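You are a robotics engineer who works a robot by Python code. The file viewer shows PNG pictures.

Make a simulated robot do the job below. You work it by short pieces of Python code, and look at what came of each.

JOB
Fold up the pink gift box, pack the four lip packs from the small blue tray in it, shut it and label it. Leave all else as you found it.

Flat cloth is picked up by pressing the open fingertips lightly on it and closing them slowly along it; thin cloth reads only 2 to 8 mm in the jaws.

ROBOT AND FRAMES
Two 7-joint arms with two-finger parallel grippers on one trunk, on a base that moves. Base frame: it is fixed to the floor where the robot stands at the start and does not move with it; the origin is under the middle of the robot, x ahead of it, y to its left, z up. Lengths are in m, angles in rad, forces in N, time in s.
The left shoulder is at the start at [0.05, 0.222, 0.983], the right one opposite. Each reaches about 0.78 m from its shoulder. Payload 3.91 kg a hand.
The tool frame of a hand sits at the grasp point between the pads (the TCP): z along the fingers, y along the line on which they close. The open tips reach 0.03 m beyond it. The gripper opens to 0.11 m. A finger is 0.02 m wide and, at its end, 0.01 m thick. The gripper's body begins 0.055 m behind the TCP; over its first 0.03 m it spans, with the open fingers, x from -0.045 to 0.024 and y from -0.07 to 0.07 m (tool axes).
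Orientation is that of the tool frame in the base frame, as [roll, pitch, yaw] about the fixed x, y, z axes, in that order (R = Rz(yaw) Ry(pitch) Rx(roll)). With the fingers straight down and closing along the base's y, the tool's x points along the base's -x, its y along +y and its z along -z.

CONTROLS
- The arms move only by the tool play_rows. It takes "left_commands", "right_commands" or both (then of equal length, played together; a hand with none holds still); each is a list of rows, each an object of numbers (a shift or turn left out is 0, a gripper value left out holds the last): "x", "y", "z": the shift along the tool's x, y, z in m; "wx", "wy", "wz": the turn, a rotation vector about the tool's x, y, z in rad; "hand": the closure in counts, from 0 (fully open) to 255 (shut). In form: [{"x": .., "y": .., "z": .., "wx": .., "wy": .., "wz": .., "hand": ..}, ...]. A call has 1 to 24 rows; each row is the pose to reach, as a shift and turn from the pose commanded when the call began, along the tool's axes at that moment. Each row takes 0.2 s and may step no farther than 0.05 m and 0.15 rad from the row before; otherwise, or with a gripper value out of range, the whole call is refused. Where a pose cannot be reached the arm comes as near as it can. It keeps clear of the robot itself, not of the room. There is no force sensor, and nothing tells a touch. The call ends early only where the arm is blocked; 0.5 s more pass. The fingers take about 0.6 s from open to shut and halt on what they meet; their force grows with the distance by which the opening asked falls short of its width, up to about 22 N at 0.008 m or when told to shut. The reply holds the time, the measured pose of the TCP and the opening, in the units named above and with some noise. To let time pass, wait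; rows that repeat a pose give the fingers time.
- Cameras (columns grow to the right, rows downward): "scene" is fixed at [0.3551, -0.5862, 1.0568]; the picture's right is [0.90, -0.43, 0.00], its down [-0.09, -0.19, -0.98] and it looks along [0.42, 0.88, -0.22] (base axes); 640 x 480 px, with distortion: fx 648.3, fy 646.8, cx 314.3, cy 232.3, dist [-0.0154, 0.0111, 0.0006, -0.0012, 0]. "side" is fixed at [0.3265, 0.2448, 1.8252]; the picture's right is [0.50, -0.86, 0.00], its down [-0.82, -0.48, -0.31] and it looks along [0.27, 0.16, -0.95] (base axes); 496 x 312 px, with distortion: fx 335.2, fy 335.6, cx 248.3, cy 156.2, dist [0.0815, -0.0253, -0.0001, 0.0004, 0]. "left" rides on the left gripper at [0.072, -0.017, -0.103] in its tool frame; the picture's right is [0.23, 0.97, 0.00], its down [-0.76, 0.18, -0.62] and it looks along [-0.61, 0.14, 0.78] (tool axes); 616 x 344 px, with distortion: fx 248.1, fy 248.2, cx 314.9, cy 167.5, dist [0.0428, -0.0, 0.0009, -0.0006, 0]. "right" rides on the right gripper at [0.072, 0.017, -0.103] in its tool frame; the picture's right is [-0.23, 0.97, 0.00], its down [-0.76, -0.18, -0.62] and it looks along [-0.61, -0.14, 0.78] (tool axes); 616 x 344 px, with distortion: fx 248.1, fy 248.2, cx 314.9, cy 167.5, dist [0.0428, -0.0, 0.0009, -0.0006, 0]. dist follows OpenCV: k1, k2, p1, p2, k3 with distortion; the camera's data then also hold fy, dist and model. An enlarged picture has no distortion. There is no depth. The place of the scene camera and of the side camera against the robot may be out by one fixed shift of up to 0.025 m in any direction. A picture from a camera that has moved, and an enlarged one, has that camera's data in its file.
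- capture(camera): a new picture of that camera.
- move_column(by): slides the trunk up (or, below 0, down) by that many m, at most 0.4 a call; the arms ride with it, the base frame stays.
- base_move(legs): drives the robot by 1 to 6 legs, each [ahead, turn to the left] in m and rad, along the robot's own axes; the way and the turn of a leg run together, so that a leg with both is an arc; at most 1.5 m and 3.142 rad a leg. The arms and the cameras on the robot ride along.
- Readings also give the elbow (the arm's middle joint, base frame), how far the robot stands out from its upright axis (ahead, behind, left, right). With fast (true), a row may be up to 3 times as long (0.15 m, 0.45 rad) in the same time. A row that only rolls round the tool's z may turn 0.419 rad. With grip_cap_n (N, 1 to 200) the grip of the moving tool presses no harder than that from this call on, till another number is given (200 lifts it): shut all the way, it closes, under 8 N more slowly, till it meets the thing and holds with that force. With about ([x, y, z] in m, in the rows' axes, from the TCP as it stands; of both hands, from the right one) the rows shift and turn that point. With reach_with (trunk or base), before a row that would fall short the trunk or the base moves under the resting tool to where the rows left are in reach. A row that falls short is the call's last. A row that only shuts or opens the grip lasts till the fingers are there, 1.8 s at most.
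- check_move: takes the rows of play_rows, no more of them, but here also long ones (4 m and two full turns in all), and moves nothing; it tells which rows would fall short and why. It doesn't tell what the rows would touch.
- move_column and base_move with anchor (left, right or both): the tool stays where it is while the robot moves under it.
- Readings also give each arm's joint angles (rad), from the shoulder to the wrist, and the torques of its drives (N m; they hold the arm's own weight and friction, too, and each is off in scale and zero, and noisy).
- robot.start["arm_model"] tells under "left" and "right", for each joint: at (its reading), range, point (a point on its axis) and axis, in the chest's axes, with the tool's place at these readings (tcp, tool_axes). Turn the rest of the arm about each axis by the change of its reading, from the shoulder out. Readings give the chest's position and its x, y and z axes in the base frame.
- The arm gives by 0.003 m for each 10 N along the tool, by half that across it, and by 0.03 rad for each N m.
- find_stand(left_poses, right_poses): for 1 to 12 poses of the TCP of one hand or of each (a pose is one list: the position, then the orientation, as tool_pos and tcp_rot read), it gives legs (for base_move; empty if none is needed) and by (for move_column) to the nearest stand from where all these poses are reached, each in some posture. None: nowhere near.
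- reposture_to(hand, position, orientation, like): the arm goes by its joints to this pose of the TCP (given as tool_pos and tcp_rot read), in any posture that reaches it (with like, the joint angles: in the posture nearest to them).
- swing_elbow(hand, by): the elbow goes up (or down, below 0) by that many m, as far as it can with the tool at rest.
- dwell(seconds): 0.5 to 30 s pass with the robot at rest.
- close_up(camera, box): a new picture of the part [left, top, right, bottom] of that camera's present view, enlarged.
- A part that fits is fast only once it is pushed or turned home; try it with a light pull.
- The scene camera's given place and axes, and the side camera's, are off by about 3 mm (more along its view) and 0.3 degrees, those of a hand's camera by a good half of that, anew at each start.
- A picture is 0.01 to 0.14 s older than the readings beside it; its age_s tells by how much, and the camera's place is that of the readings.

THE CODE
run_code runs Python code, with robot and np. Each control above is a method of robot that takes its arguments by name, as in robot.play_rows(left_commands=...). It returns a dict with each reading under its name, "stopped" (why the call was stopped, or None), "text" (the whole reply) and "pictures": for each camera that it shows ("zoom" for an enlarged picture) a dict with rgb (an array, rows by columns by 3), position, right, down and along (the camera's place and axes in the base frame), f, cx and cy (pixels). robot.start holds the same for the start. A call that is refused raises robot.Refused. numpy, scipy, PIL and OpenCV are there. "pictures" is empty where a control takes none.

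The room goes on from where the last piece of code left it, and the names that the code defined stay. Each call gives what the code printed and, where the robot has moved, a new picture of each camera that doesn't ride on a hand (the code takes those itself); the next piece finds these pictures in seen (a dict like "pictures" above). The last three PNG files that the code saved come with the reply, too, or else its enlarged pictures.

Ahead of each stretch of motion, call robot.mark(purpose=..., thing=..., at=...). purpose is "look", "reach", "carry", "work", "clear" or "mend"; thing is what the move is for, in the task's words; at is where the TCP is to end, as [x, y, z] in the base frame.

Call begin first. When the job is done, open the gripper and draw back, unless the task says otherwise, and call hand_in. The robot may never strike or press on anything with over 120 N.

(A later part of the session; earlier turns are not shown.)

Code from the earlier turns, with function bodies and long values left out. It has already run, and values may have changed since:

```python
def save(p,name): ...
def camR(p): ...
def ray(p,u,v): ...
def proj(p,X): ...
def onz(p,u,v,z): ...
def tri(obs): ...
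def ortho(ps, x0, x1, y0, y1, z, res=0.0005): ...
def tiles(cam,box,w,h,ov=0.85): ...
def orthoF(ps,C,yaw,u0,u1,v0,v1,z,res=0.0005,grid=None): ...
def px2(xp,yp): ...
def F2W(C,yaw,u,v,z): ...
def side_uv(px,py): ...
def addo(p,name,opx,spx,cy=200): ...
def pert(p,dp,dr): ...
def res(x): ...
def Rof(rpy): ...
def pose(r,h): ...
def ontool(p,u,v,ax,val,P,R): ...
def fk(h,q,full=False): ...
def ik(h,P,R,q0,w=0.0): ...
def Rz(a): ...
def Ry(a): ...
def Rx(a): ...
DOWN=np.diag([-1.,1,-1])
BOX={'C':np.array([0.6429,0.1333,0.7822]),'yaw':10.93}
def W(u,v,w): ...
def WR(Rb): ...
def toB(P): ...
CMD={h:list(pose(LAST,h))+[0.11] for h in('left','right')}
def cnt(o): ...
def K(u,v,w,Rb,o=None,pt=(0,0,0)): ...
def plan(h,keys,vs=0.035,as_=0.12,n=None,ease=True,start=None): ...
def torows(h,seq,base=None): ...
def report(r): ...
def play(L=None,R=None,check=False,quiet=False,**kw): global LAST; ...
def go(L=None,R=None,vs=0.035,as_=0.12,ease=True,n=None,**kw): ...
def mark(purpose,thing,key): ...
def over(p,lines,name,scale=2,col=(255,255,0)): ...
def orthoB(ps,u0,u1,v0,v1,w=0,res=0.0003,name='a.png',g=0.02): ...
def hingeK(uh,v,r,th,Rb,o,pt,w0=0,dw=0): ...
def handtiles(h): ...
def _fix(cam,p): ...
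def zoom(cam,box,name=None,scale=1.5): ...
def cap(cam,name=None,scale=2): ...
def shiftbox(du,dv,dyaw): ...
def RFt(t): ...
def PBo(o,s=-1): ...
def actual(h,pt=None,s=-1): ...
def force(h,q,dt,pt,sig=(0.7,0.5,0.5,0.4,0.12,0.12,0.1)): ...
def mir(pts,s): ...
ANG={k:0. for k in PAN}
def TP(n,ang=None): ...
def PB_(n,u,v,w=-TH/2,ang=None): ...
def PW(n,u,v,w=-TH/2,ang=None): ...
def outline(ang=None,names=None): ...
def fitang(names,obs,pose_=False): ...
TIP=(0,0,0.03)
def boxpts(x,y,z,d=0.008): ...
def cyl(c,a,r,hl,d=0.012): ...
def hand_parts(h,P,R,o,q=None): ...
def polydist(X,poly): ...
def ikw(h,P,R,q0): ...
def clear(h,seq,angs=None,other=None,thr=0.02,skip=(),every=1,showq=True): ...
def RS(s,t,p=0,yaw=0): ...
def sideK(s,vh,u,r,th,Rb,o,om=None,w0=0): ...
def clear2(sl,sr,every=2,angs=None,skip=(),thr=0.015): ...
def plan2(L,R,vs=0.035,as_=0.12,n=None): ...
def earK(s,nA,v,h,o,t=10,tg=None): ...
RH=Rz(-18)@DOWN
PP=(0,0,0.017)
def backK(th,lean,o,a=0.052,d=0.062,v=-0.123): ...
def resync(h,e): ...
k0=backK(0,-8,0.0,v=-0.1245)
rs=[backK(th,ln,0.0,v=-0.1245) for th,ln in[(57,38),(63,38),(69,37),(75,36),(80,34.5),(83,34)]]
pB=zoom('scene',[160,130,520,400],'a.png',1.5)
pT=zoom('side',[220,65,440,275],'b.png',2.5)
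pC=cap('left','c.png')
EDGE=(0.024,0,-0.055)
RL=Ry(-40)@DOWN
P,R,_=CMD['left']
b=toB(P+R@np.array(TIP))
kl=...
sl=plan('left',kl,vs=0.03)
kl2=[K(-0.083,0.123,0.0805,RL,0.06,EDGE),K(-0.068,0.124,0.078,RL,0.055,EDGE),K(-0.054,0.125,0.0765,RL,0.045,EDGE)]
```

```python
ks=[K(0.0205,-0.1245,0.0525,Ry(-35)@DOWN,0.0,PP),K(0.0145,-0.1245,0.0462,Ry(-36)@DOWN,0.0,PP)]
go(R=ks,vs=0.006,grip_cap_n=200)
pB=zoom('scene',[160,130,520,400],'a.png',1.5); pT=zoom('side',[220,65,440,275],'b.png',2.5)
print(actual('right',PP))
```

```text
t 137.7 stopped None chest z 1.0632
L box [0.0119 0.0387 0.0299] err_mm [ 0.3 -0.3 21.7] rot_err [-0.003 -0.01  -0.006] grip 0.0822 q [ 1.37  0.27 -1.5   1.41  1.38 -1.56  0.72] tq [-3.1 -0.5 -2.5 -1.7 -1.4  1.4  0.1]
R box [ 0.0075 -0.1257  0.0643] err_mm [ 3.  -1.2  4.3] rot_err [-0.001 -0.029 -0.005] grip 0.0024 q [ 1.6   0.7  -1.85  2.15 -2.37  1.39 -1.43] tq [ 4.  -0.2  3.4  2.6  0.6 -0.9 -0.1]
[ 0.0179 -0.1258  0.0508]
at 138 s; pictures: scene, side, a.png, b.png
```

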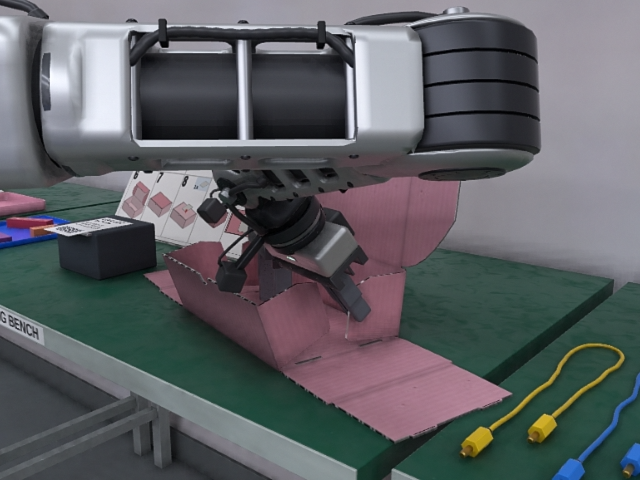

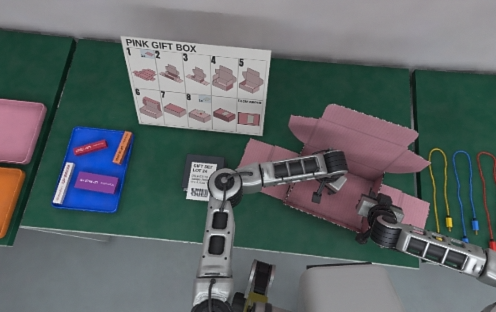

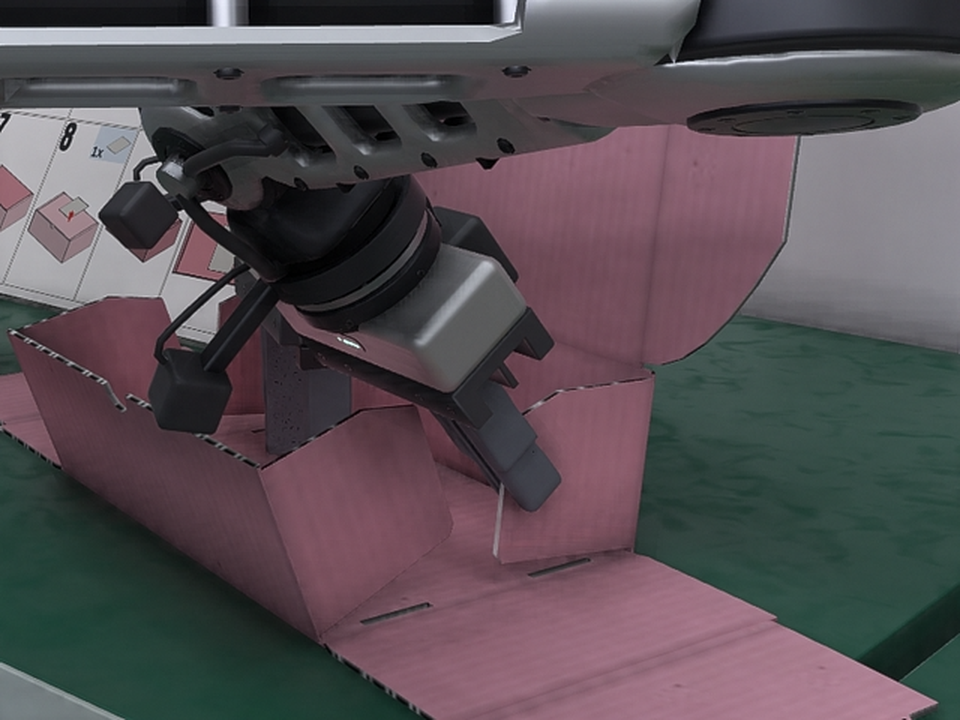

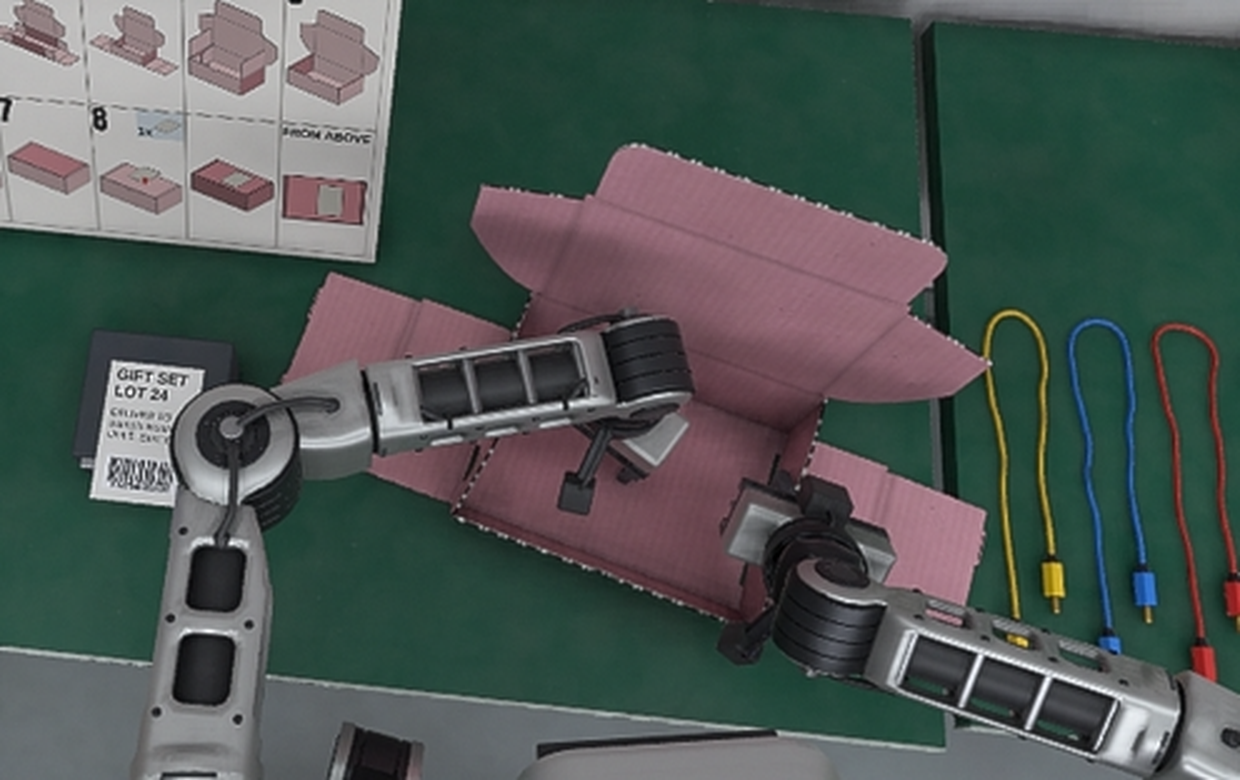

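```python
fitang(['B','lid'],[(pB,1.5,653,373,'B',.164,-.125),(pB,1.5,497,555,'eBR',.088,-.202),(pB,1.5,787,240,'dR',.234,-.191),(pT,2.5,990,363,'dR',.291,-.191),(pT,2.5,482,185,'dL',.291,.191),(pT,2.5,650,145,'tuck',.4005,.092),(pT,2.5,926,238,'tuck',.4005,-.092)])
sl=plan('left',kl,vs=0.03); clear('left',sl,every=3,thr=0.012,showq=False)
kr=K(0.0175,-0.125,0.0503,Ry(-39)@DOWN,0.0,PP)
sr=plan('right',[kr],n=2)
mark('reach','left ears of the pink gift box',kl[-1])
play(sl,sr)
pB=zoom('scene',[140,130,500,400],'a.png',1.5); pC=cap('left','c.png'); pT=zoom('side',[220,65,440,275],'b.png',2.5)
```

```text
{'B': np.float64(82.8), 'lid': np.float64(-0.4)} res [-1.1 -0.9 -0.8 -1.5 -2.  -0.1  0.4 -2.3 -0.4 -1.5 -0.3  0.2  0.3  0.3]
0   fingers-base 1
3   
6   
9   
10   
t 141.1 stopped None chest z 1.0636
L box [-0.0422  0.1229  0.064 ] err_mm [1.  0.9 0.7] rot_err [ 0.004 -0.001 -0.   ] grip 0.0603 q [ 1.29  0.77 -1.57  2.27  0.6  -1.45  1.46] tq [11.   0.1  5.2  1.1 -1.   0.1  0.2]
R box [ 0.0076 -0.1252  0.0625] err_mm [ 0.8 -0.2 -1. ] rot_err [-0.001  0.003 -0.001] grip 0.0026 q [ 1.6   0.7  -1.87  2.17 -2.4   1.39 -1.4 ] tq [ 6.9  1.2  5.4  0.1 -0.6 -0.1 -0.2]
at 141 s; pictures: scene, side, a.png, c.png, b.png
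```

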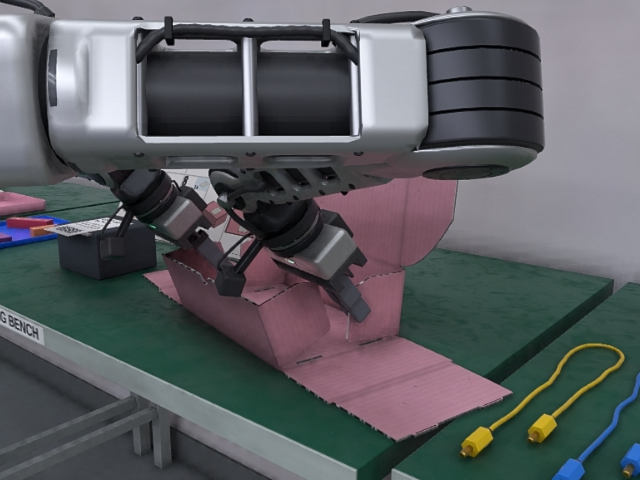

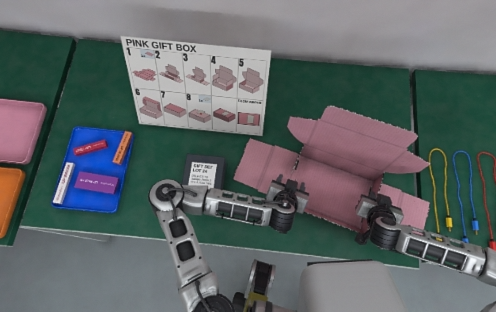

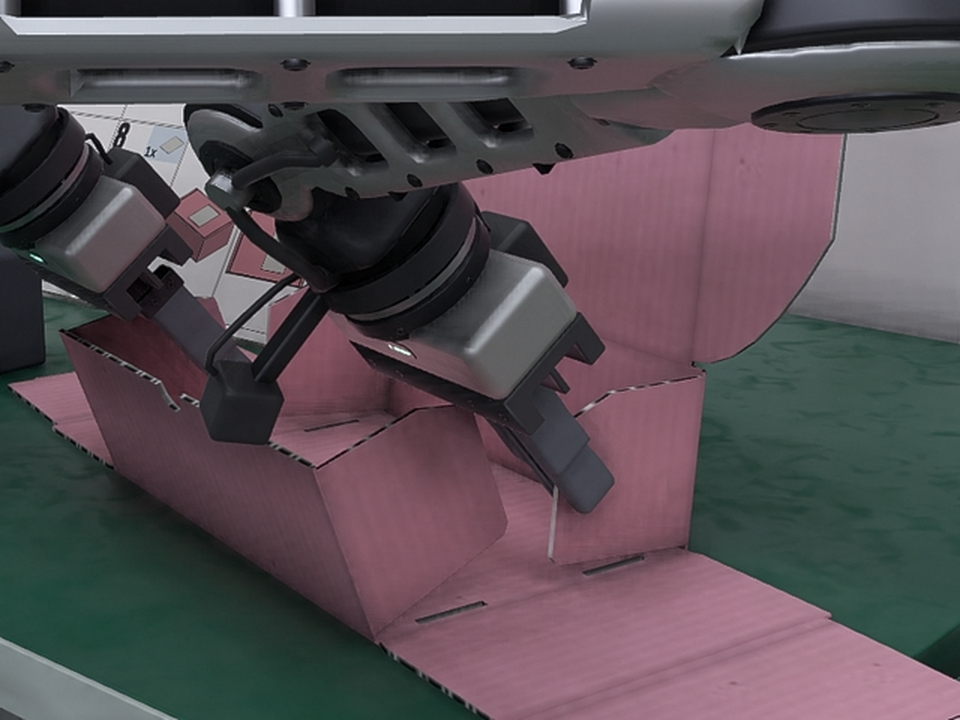

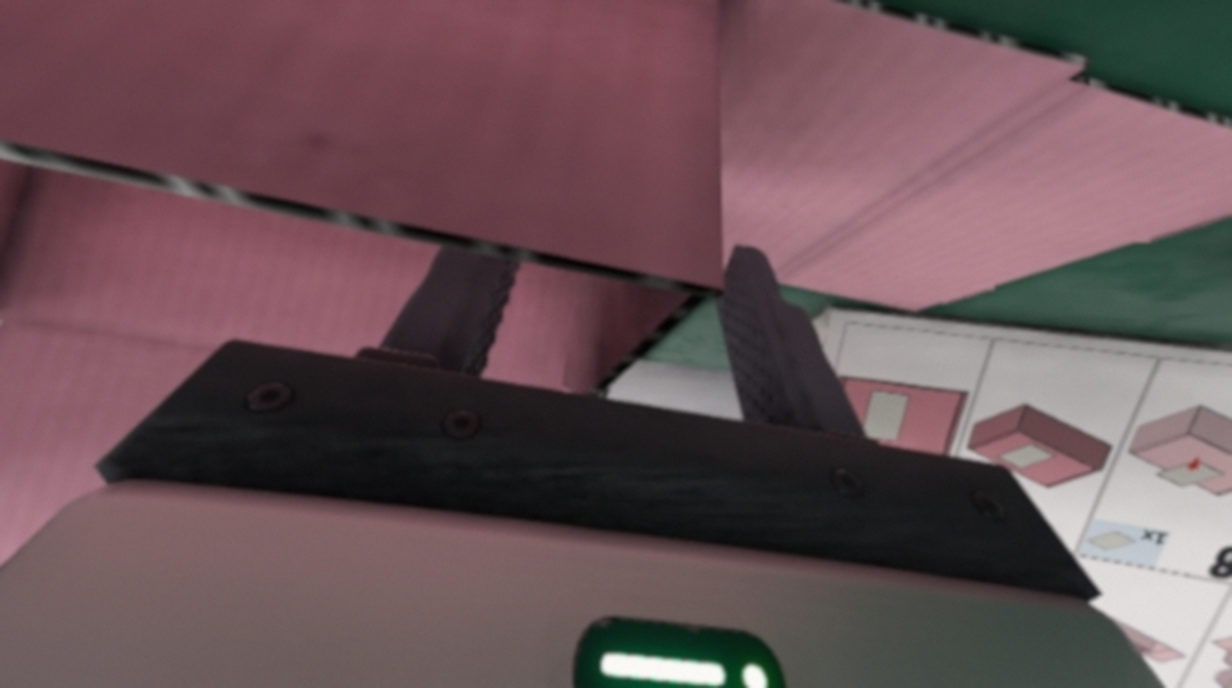

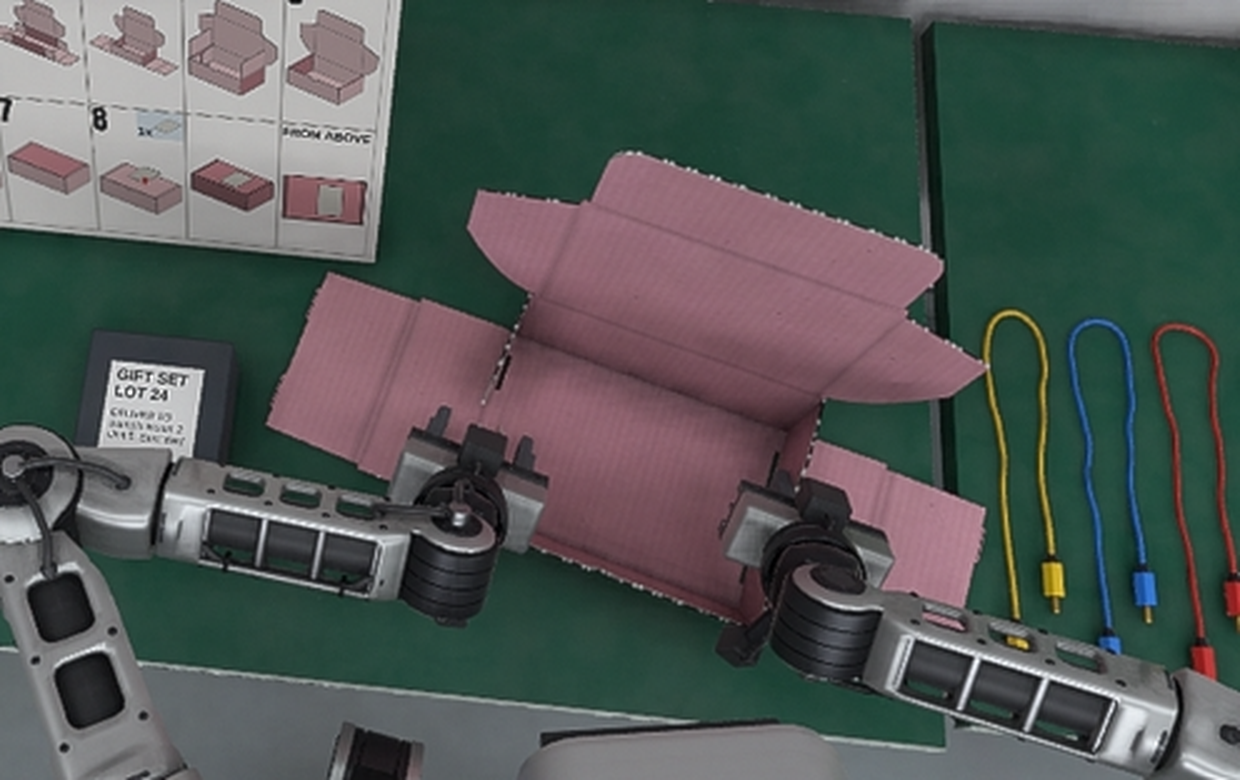

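```python
def rotabout(k,pt,Rb):
    P,R,o=k[:3]; M=Rz(BOX['yaw'])@Rb@Rz(BOX['yaw']).T; c=W(*pt); return (c+M@(P-c),M@R,o)
sl=plan('left',kl2,vs=0.007,ease=False)
n=len(sl); k0=tuple(CMD['right'])
sr=[k0]*(n-2)+[rotabout(k0,(0.0815,0,-0.0014),Ry(-a)) for a in(1.5,3,4.5)]
mark('work','front wall of the pink gift box',kl2[-1])
play(sl,sr)
pB=zoom('scene',[140,130,500,400],'a.png',1.5); pC=cap('left','c.png'); pT=zoom('side',[220,65,440,275],'b.png',2.5)
```

```text
t 143.1 stopped None chest z 1.0624
L box [-0.0017  0.1257  0.0531] err_mm [-1.4  0.7  3.3] rot_err [-0.005  0.004 -0.006] grip 0.0444 q [ 1.31  0.74 -1.58  2.11  0.63 -1.34  1.38] tq [10.2  0.5  4.2 -0.8 -0.7  0.   0.1]
R box [ 0.0055 -0.1249  0.0611] err_mm [3.6 0.1 3.6] rot_err [ 0.003  0.012 -0.017] grip 0.0023 q [ 1.58  0.68 -1.89  2.19 -2.5   1.44 -1.34] tq [ 2.5 -0.2  1.4  3.9  0.6 -0.6 -0.4]
at 143 s; pictures: scene, side, a.png, c.png, b.png
```

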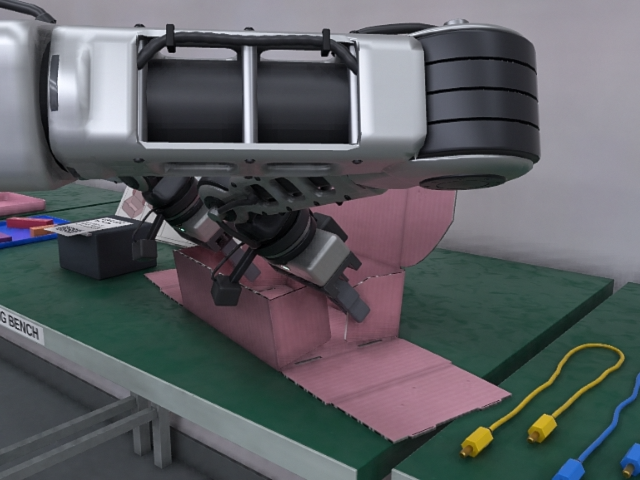

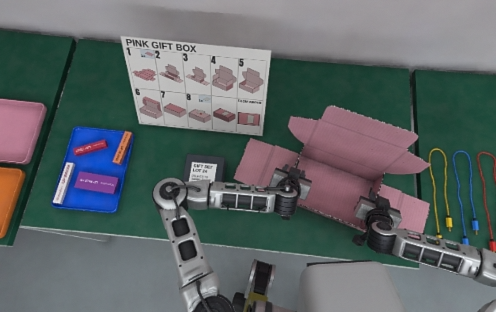

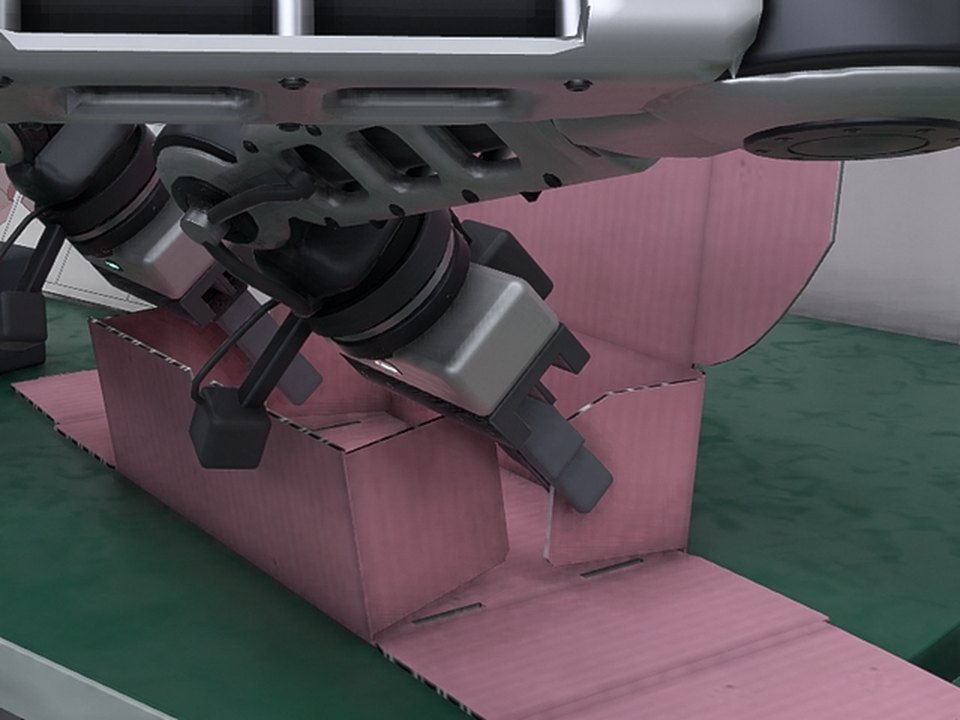

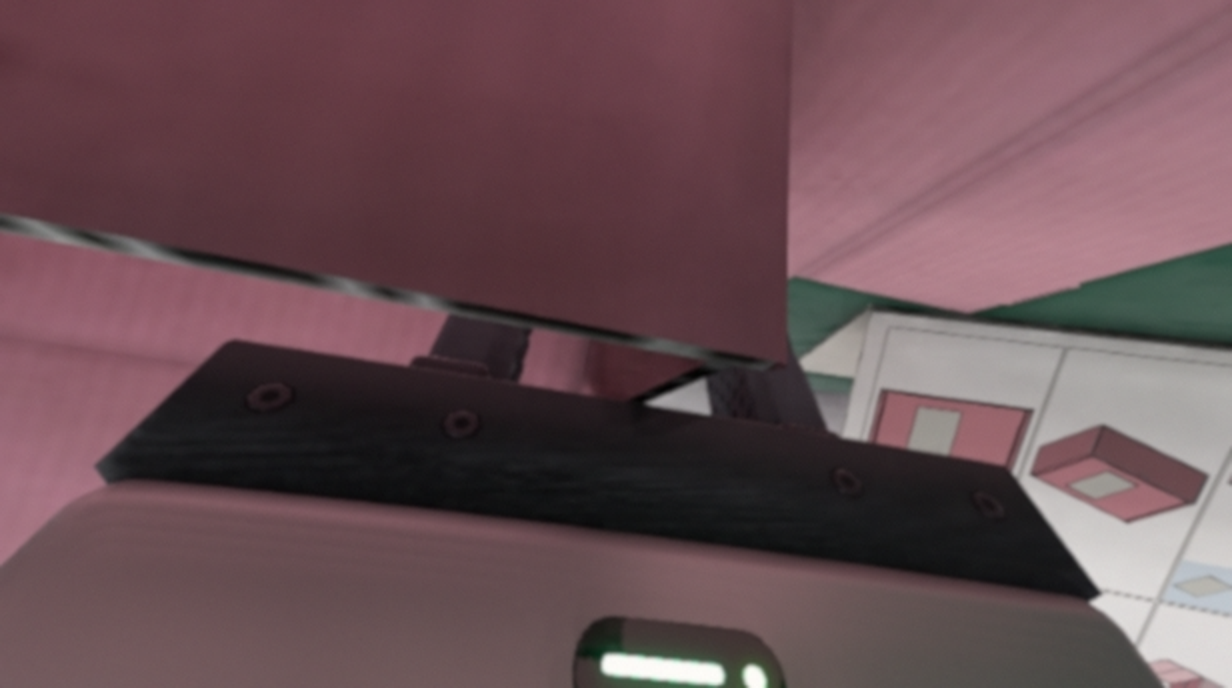

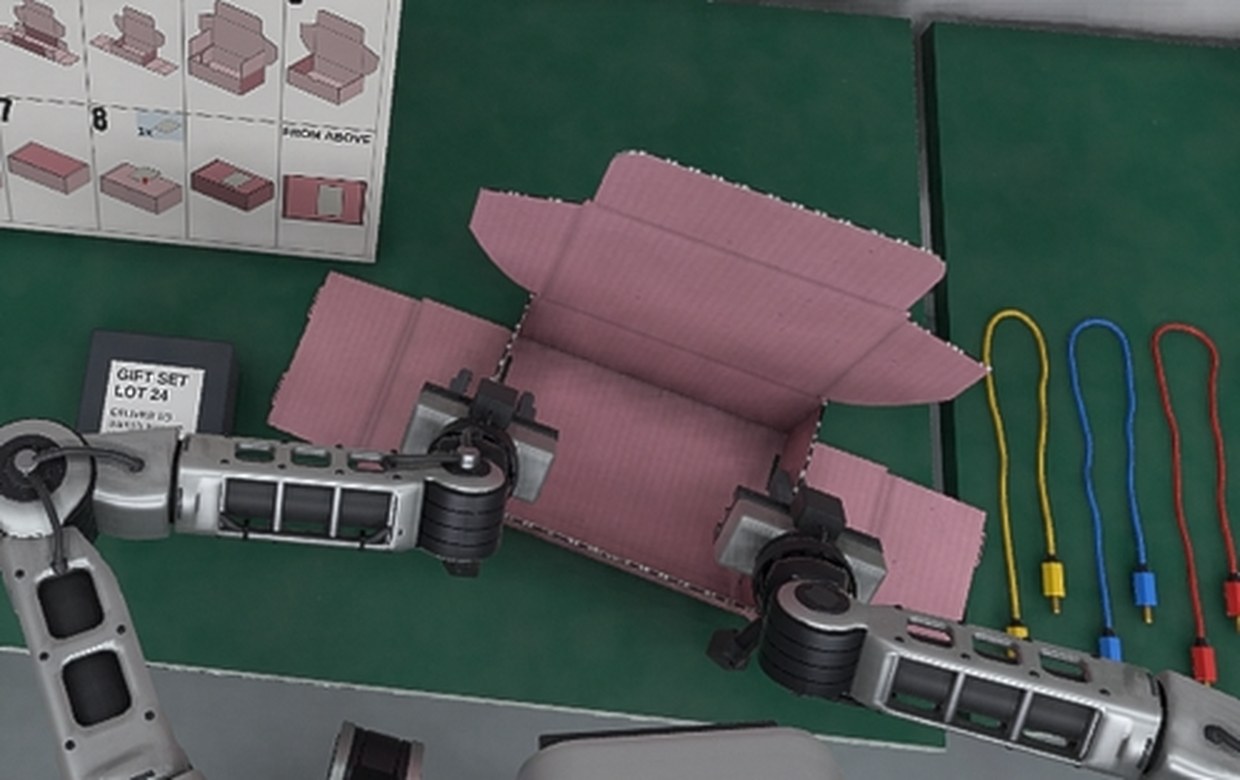

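```python
fitang(['F','B','eFR'],[(pB,1.5,344,453,'F',-.1635,-.125),(pB,1.5,91,320,'F',-.1635,.125),(pB,1.5,508,555,'eFR',-.088,-.202),(pB,1.5,704,374,'B',.164,-.125),(pB,1.5,546,556,'eBR',.088,-.202),(pB,1.5,835,240,'dR',.234,-.191),(pT,2.5,990,369,'dR',.291,-.191),(pT,2.5,481,189,'dL',.291,.191),(pT,2.5,331,271,'iL',.076,.299),(pT,2.5,269,422,'iL',-.076,.299),(pT,2.5,986,512,'iR',.076,-.299),(pB,1.5,828,621,'oR',.083,-.2115),(pB,1.5,12,384,'iL',-.076,.299)],True)
P,R,o=CMD['left']; Y=Rz(BOX['yaw'])
sl=[(P+Y@np.array(d),R,o) for d in[(0.0015,0,-0.002),(0.005,0,-0.0035),(0.0085,0,-0.0045),(0.009,0,-0.0045)]]
k0=tuple(CMD['right']); sr=[k0]*3+[rotabout(k0,(0.0815,0,-0.0014),Ry(-1))]
play(sl,sr)
pB=zoom('scene',[140,130,500,400],'a.png',1.5)
```

```text
{'F': np.float64(82.4), 'B': np.float64(83.7), 'eFR': np.float64(97.9), 'dx': np.float64(-0.9), 'dy': np.float64(-2.5), 'dyaw': np.float64(-0.6)} res [-0.3 -2.4  0.2 -1.   0.4 -1.1 -0.3  0.2  0.9  1.6 -0.5  1.3  1.7 -0.9  1.4 -1.5  0.6  0.2 -0.3  0.6  0.9  0.8 -1.  -1.2 -0.6  3.1]
t 144.4 stopped None chest z 1.0623
L box [0.0072 0.1277 0.0519] err_mm [-1.5  0.4  6.6] rot_err [-0.005  0.008 -0.004] grip 0.0444 q [ 1.31  0.72 -1.57  2.07  0.64 -1.32  1.36] tq [ 8.6  0.4  3.6 -1.5 -0.9  0.2  0.1]
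R box [ 0.0077 -0.1225  0.0609] err_mm [4.2 0.1 4.8] rot_err [ 0.003  0.003 -0.024] grip 0.0023 q [ 1.57  0.68 -1.9   2.2  -2.54  1.45 -1.31] tq [ 1.8 -0.3  0.   4.3  1.1 -0.6 -0.4]
at 144 s; pictures: scene, side, a.png
```

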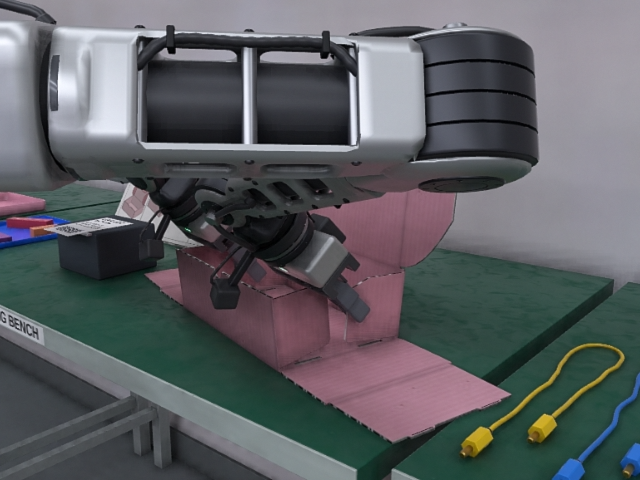

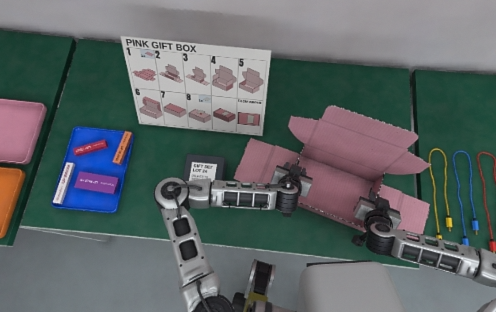

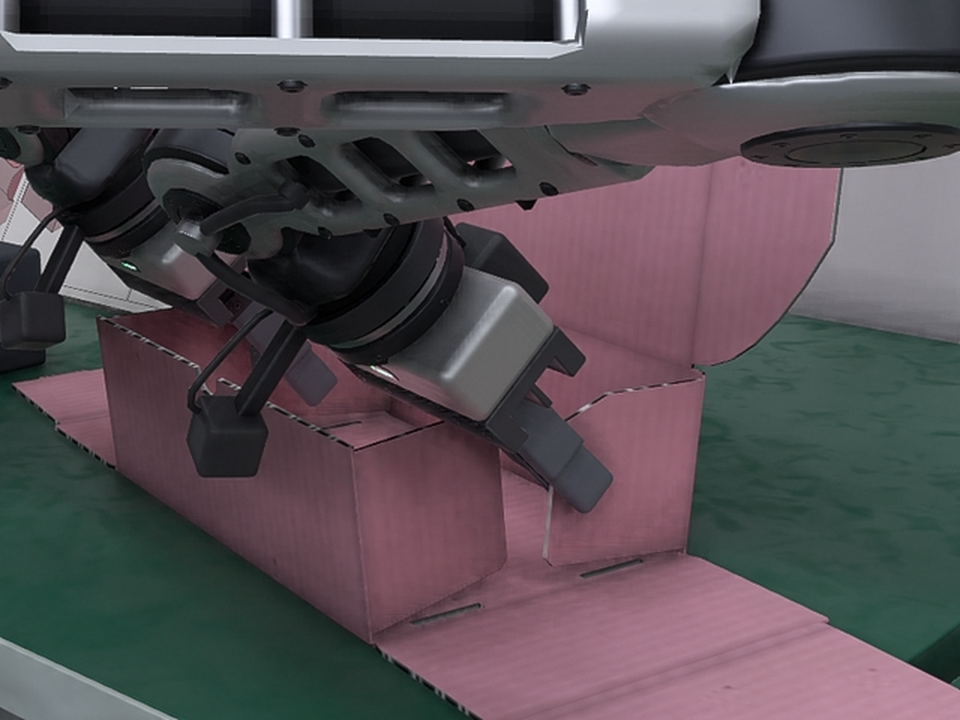

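```python
e=actual('right',EDGE); print(e,actual('left',EDGE),actual('left',TIP))
ks=[K(e[0]-0.001,-0.1228,e[2]-0.002,Ry(-l)@Rz(0.6)@DOWN,0.0,EDGE) for l in(41.5,39,37.5)]
play(R=ks)
pB=zoom('scene',[140,130,500,400],'a.png',1.5)
```

```text
[-0.0479 -0.1218  0.0835] [-0.0463  0.1275  0.079 ] [0.0263 0.1278 0.0288]
t 145.4 stopped None chest z 1.0633
L box [0.0084 0.1275 0.0516] err_mm [-0.3  0.1  6.3] rot_err [-0.005  0.008 -0.003] grip 0.0444 q [ 1.31  0.72 -1.57  2.07  0.64 -1.32  1.36] tq [ 8.9  0.6  3.5 -0.4 -0.3  0.1  0.1]
R box [ 0.008  -0.1228  0.0607] err_mm [ 4.3 -0.3  8.3] rot_err [ 0.006 -0.026 -0.017] grip 0.0025 q [ 1.59  0.69 -1.87  2.17 -2.4   1.41 -1.38] tq [ 0.4  0.4 -0.7  2.8  2.  -0.9 -0.5]
at 145 s; pictures: scene, side, a.png
```

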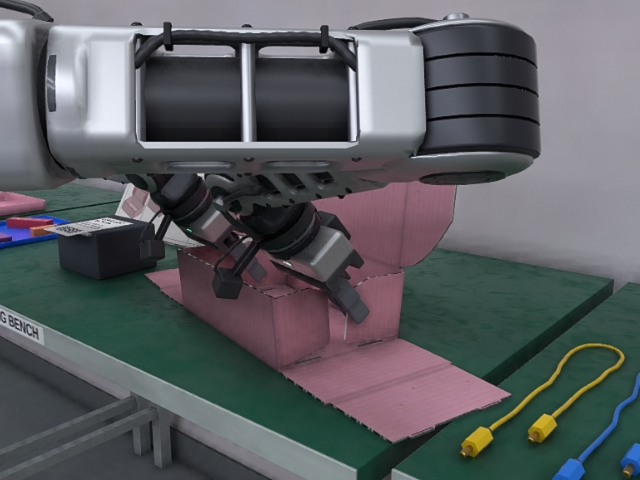

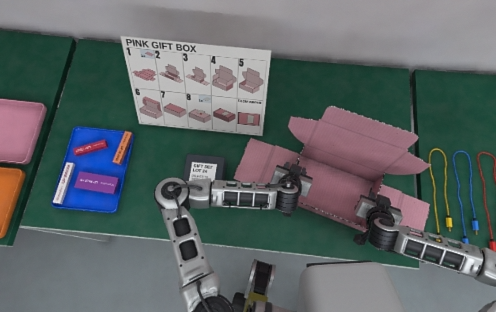

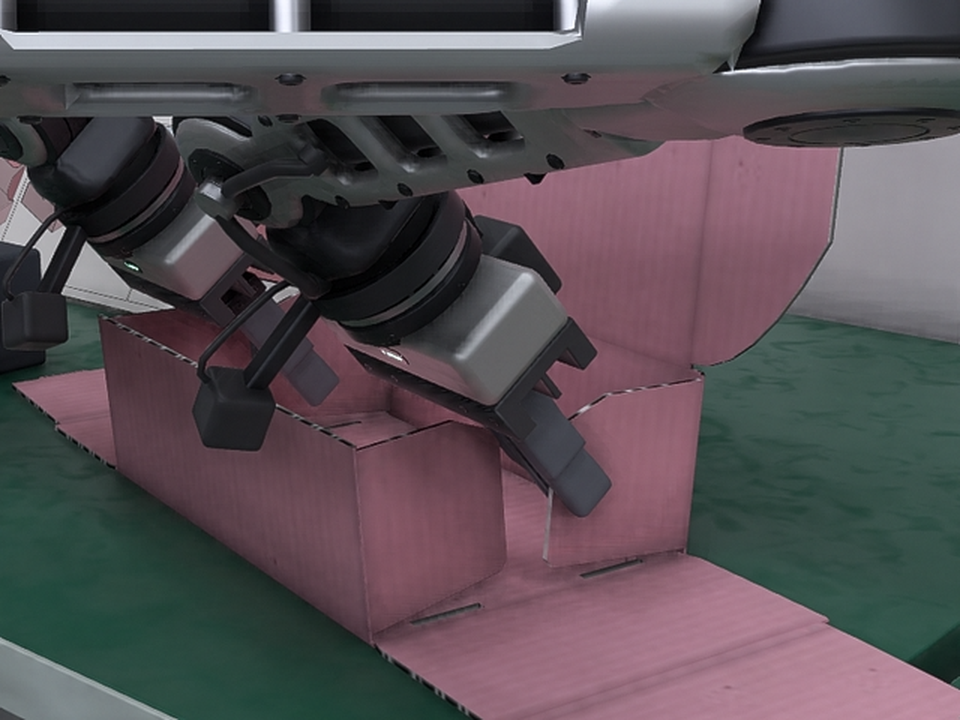

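```python
P,R,o=CMD['left']; Y=Rz(BOX['yaw'])
kL=(P+Y@np.array([0,-0.0012,0.001]),R,0.0)
e=actual('right',EDGE)
kR=K(e[0],-0.1228,e[2]-0.001,Ry(-39)@DOWN,0.0,EDGE)
mark('work','left ears of the pink gift box',kL)
play([kL]*4,[kR]*4,grip_cap_n=200)
pB=zoom('scene',[140,130,500,400],'a.png',1.5)
def PA(o,s=-1,d=0.01): return (0,-s*(o/2+d),0.03)
k1=(kR[0],kR[1],0.035); k2=(kR[0]-kR[1][:,2]*0.05+[0,0,0.012],kR[1],0.035)
kr=[k1,k2,K(-0.03,-0.2,0.125,RS(-1,20,25),0.015,TIP),K(-0.005,-0.30,0.085,RS(-1,43,5),0.0,TIP),K(0,-0.318,0.045,RS(-1,50),0.0,PA(0))]
ANG.update(F=86.5,B=84,eFL=90,eBL=90)
sr=plan('right',kr,vs=0.03); clear('right',sr,every=2,thr=0.012)
```

```text
t 146.2 stopped None chest z 1.0632
L box [0.0078 0.1253 0.0538] err_mm [-0.9 -0.8  7.5] rot_err [-0.002  0.006 -0.001] grip 0.0029 q [ 1.31  0.72 -1.57  2.07  0.64 -1.33  1.36] tq [ 8.2  0.1  3.5 -0.1 -0.1  0.1  0.3]
R box [ 0.0086 -0.1226  0.0626] err_mm [0.6 0.2 2.9] rot_err [-0.     0.008 -0.01 ] grip 0.0023 q [ 1.6   0.69 -1.86  2.17 -2.4   1.41 -1.39] tq [ 5.2  1.4  3.3  1.2 -0.2 -0.2 -0.3]
0 [ 1.59  0.69 -1.87  2.17 -2.41  1.4  -1.39]  fingers-eFR 3, body-eFR 8
2 [ 1.64  0.7  -1.83  2.25 -2.35  1.47 -1.37]  
4 [ 1.72  0.77 -1.76  2.34 -2.22  1.5  -1.41]  
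6 [ 1.76  1.14 -1.67  2.38 -1.93  1.23 -1.77]  
8 [ 1.74  1.41 -1.64  2.27 -1.53  1.07 -2.23]  
10 [ 1.67  1.48 -1.66  2.   -1.15  1.07 -2.67]  
12 [ 1.59  1.45 -1.7   1.74 -0.89  1.15 -2.96]  
14 [ 0.54  1.3  -0.56  1.56 -0.99  1.37 -3.  ]  
15 [ 0.37  1.15 -0.29  1.47 -1.11  1.5  -3.  ]
at 146 s; pictures: scene, side, a.png
```

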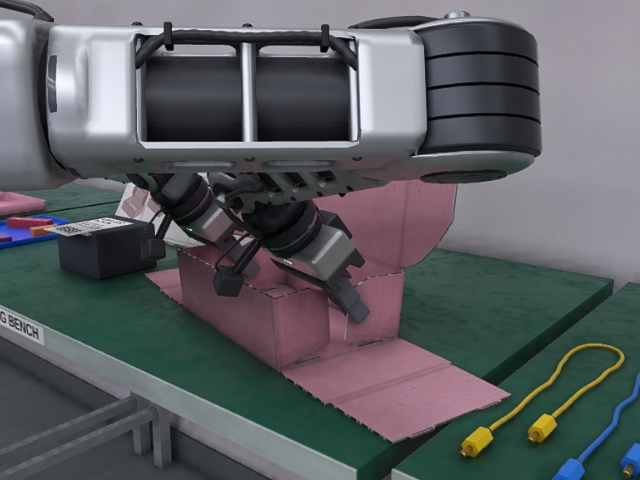

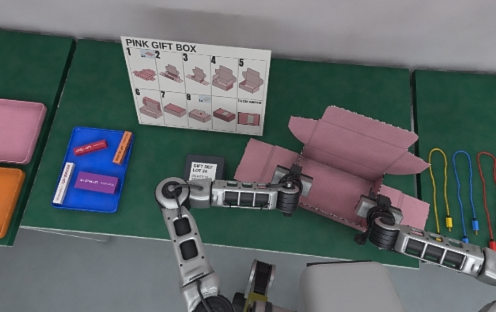

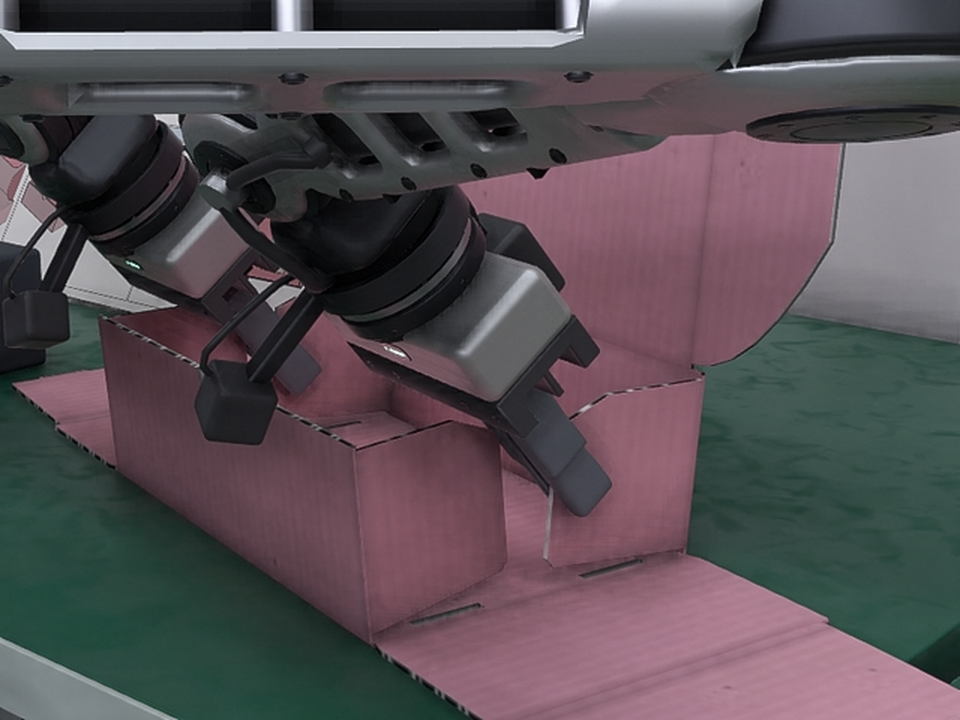

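```python
q0=np.array([1.6,1.3,-1.66,1.8,-0.95,1.15,-2.8])
for t in(50,45):
  for p,yw in[(0,0),(15,0),(25,0),(0,-20),(15,-15),(20,-25)]:
    k=K(0,-0.283,0.026,RS(-1,t,p,yw),0.0,PA(0)); q,e,er=ikw('right',k[0],k[1],q0)
    parts=hand_parts('right',*k,q); print(t,p,yw,q.round(2),round(e,4),{n:round(X[:,2].min()-0.7797,3) for n,X in parts.items()})
```

```text
50 0 0 [ 0.48  1.19 -0.56  1.54 -1.04  1.32 -3.  ] 0.0001 {'fingers': np.float64(0.013), 'body': np.float64(0.032), 'cam': np.float64(0.103), 'wrist': np.float64(0.101), 'forearm': np.float64(0.104)}
50 15 0 [ 0.14  0.74  0.21  1.7  -1.56  1.61 -3.  ] 0.0037 {'fingers': np.float64(0.011), 'body': np.float64(0.026), 'cam': np.float64(0.075), 'wrist': np.float64(0.101), 'forearm': np.float64(-0.016)}
50 25 0 [ 0.01  0.8   0.23  1.84 -1.57  1.42 -3.  ] 0.0126 {'fingers': np.float64(0.011), 'body': np.float64(0.022), 'cam': np.float64(0.055), 'wrist': np.float64(0.106), 'forearm': np.float64(-0.009)}
50 0 -20 [ 1.4   1.5  -1.8   1.81 -0.74  0.73 -2.93] 0.0 {'fingers': np.float64(0.013), 'body': np.float64(0.032), 'cam': np.float64(0.103), 'wrist': np.float64(0.101), 'forearm': np.float64(0.12)}
50 15 -15 [-0.19  1.4  -0.11  1.88 -1.03  0.73 -3.  ] 0.0003 {'fingers': np.float64(0.011), 'body': np.float64(0.026), 'cam': np.float64(0.075), 'wrist': np.float64(0.096), 'forearm': np.float64(0.111)}
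50 20 -25 [ 1.41  1.61 -1.88  2.04 -1.07  0.32 -2.88] 0.0 {'fingers': np.float64(0.011), 'body': np.float64(0.024), 'cam': np.float64(0.065), 'wrist': np.float64(0.093), 'forearm': np.float64(0.112)}
45 0 0 [ 0.86  1.31 -1.05  1.59 -0.96  1.2  -3.  ] 0.0001 {'fingers': np.float64(0.015), 'body': np.float64(0.042), 'cam': np.float64(0.112), 'wrist': np.float64(0.115), 'forearm': np.float64(0.13)}
45 15 0 [ 0.1   1.01  0.    1.74 -1.4   1.35 -3.  ] 0.0002 {'fingers': np.float64(0.013), 'body': np.float64(0.035), 'cam': np.float64(0.083), 'wrist': np.float64(0.11), 'forearm': np.float64(0.041)}
45 25 0 [-0.02  0.89  0.18  1.87 -1.57  1.33 -3.  ] 0.007 {'fingers': np.float64(0.012), 'body': np.float64(0.03), 'cam': np.float64(0.062), 'wrist': np.float64(0.112), 'forearm': np.float64(0.009)}
45 0 -20 [ 1.44  1.49 -1.79  1.84 -0.91  0.76 -2.75] 0.0 {'fingers': np.float64(0.015), 'body': np.float64(0.042), 'cam': np.float64(0.112), 'wrist': np.float64(0.115), 'forearm': np.float64(0.133)}
45 15 -15 [ 1.43  1.55 -1.81  1.93 -0.99  0.6  -2.94] 0.0 {'fingers': np.float64(0.013), 'body': np.float64(0.035), 'cam': np.float64(0.083), 'wrist': np.float64(0.11), 'forearm': np.float64(0.128)}
45 20 -25 [ 1.42  1.61 -1.85  2.09 -1.44  0.38 -2.49] 0.0 {'fingers': np.float64(0.012), 'body': np.float64(0.033), 'cam': np.float64(0.073), 'wrist': np.float64(0.111), 'forearm': np.float64(0.125)}
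at 146 s; pictures: none, as the robot has not moved
```

```python
def Rhook(s,t,roll,yw=0): return Rz(yw)@Rx(-s*t)@DOWN@Rz(roll)
for t in(48,):
  for roll,yw in[(15,0),(25,0),(-15,0),(20,-10),(0,-15),(10,-15)]:
    k=K(0,-0.283,0.026,Rhook(-1,t,roll,yw),0.0,PA(0)); q,e,er=ikw('right',k[0],k[1],q0)
    parts=hand_parts('right',*k,q); print(t,roll,yw,q.round(2),round(e,4),{n:float(round(X[:,2].min()-0.7797,3)) for n,X in parts.items()})
```

```text
48 15 0 [ 1.39  1.34 -1.74  1.57 -0.71  1.09 -2.91] 0.0 {'fingers': 0.013, 'body': 0.033, 'cam': 0.119, 'wrist': 0.107, 'forearm': 0.125}
48 25 0 [ 1.41  1.34 -1.76  1.58 -0.7   1.08 -2.73] 0.0 {'fingers': 0.012, 'body': 0.033, 'cam': 0.127, 'wrist': 0.107, 'forearm': 0.125}
48 -15 0 [ 0.3   0.76  0.08  1.61 -1.57  1.77 -3.  ] 0.0094 {'fingers': 0.013, 'body': 0.033, 'cam': 0.088, 'wrist': 0.117, 'forearm': -0.003}
48 20 -10 [ 1.42  1.43 -1.78  1.71 -0.74  0.91 -2.68] 0.0 {'fingers': 0.012, 'body': 0.033, 'cam': 0.123, 'wrist': 0.107, 'forearm': 0.125}
48 0 -15 [ 1.4   1.46 -1.77  1.76 -0.77  0.83 -2.95] 0.0 {'fingers': 0.014, 'body': 0.036, 'cam': 0.107, 'wrist': 0.107, 'forearm': 0.125}
48 10 -15 [ 1.41  1.46 -1.79  1.76 -0.77  0.82 -2.77] 0.0 {'fingers': 0.013, 'body': 0.034, 'cam': 0.115, 'wrist': 0.107, 'forearm': 0.125}
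at 146 s; pictures: none, as the robot has not moved
```

```python
RK=Rhook(-1,48,10,-15)
kr=[k1,k2,K(-0.03,-0.2,0.125,RS(-1,18,20,-8),0.015,TIP),K(-0.005,-0.305,0.10,Rhook(-1,42,5,-15),0.0,TIP),K(0.003,-0.325,0.045,RK,0.0,PA(0))]
sr=plan('right',kr,vs=0.03); n=len(sr)
kL0=tuple(CMD['left'])
sl=[kL0]*(n-6)+[rotabout(kL0,(0,0.127,-0.003),Rx(-a)) for a in(0.7,2,3.8,5.5,6.7,7)]
clear('right',sr,every=3,thr=0.012)
play(sl,sr,check=True)
mark('reach','right side wall of the pink gift box',kr[-1])
play(sl,sr)
pB=zoom('scene',[200,180,560,450],'a.png',1.5); pC=cap('right','c.png')
```

```text
0 [ 1.59  0.69 -1.87  2.17 -2.41  1.4  -1.39]  fingers-eFR 4, body-eFR 8
3 [ 1.69  0.71 -1.79  2.31 -2.28  1.52 -1.36]  
6 [ 1.76  1.07 -1.65  2.34 -1.89  1.32 -1.66]  
9 [ 1.72  1.42 -1.61  2.17 -1.41  1.14 -2.12]  
12 [ 1.63  1.51 -1.66  1.87 -1.01  1.1  -2.5 ]  
15 [ 1.52  1.52 -1.74  1.72 -0.8   1.01 -2.75]  
16 [ 1.46  1.51 -1.78  1.67 -0.73  0.97 -2.84]  
check 17 rows: every row is in reach
t 151.1 stopped None chest z 1.0633
L box [0.0096 0.1319 0.0539] err_mm [ 0.9 -0.2  7.9] rot_err [ 0.006 -0.002 -0.006] grip 0.0029 q [ 1.28  0.79 -1.54  2.08  0.66 -1.2   1.37] tq [ 8.   0.9  3.2 -0.3  0.6  0.1  0.1]
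R box [-0.0055 -0.3535  0.0571] err_mm [ 0.7 -1.  -0.7] rot_err [ 0.004 -0.002 -0.002] grip 0.0000 q [ 1.39  1.52 -1.7   1.67 -0.73  0.97 -2.84] tq [ 4.4  2.8  6.6 -0.5  0.2 -0.  -0.1]
at 151 s; pictures: scene, side, a.png, c.png
```

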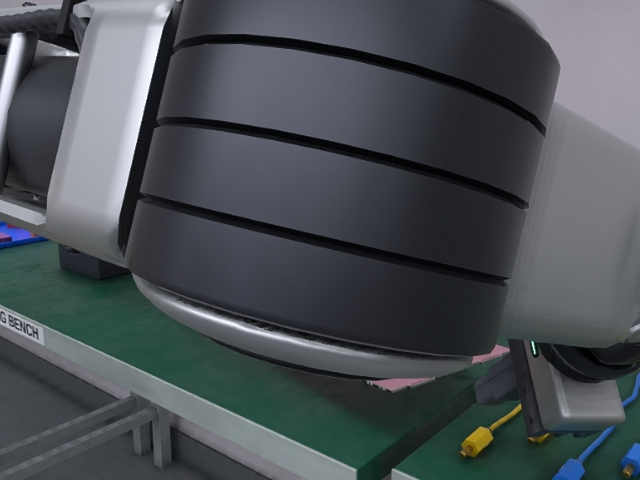

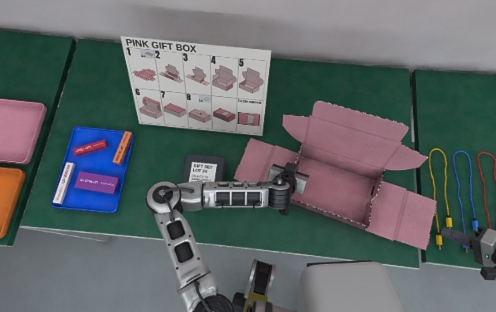

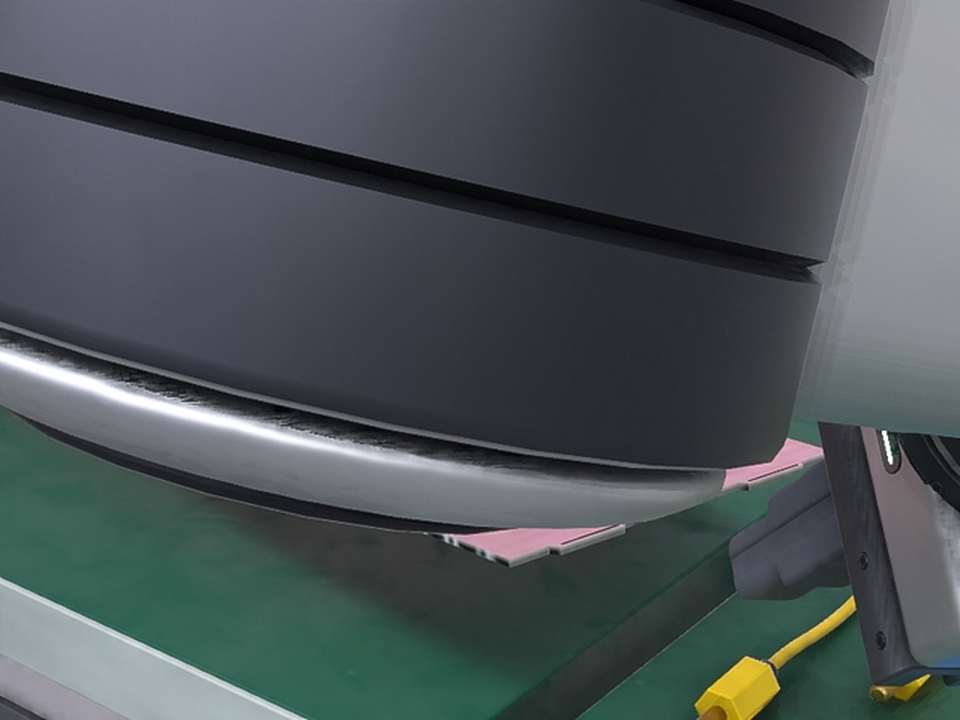

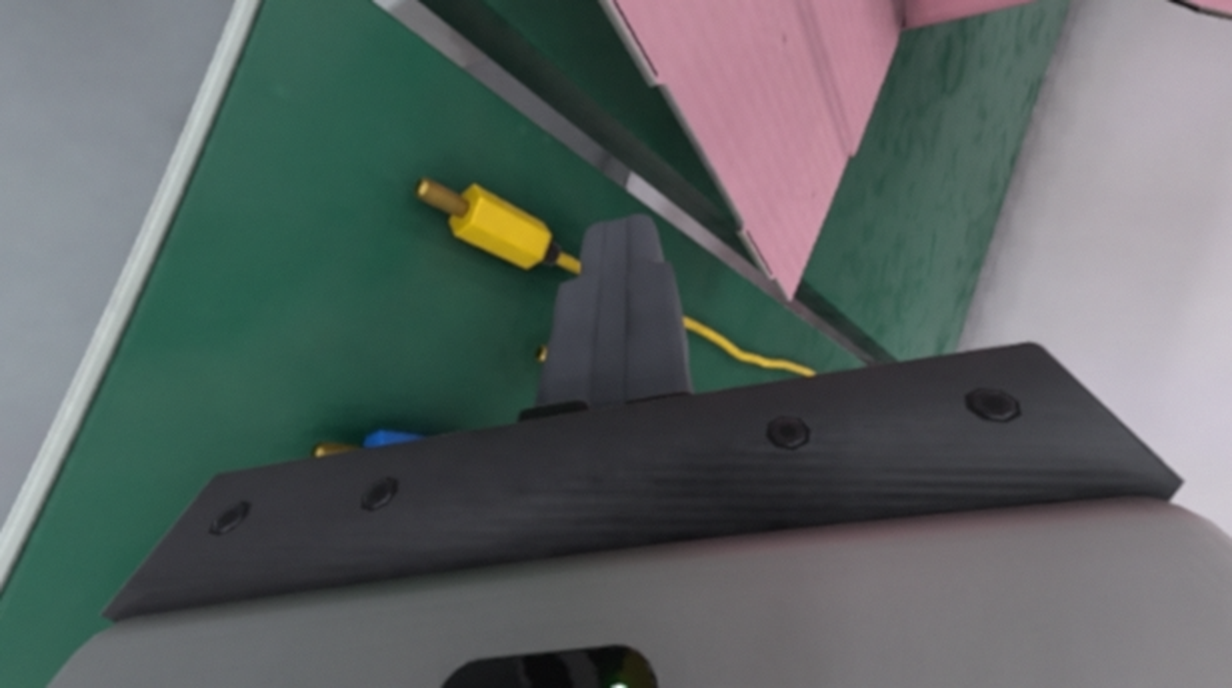

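```python
pT=zoom('side',[330,150,470,270],'b.png',2.5)
```

```text
at 151 s; pictures: b.png
```

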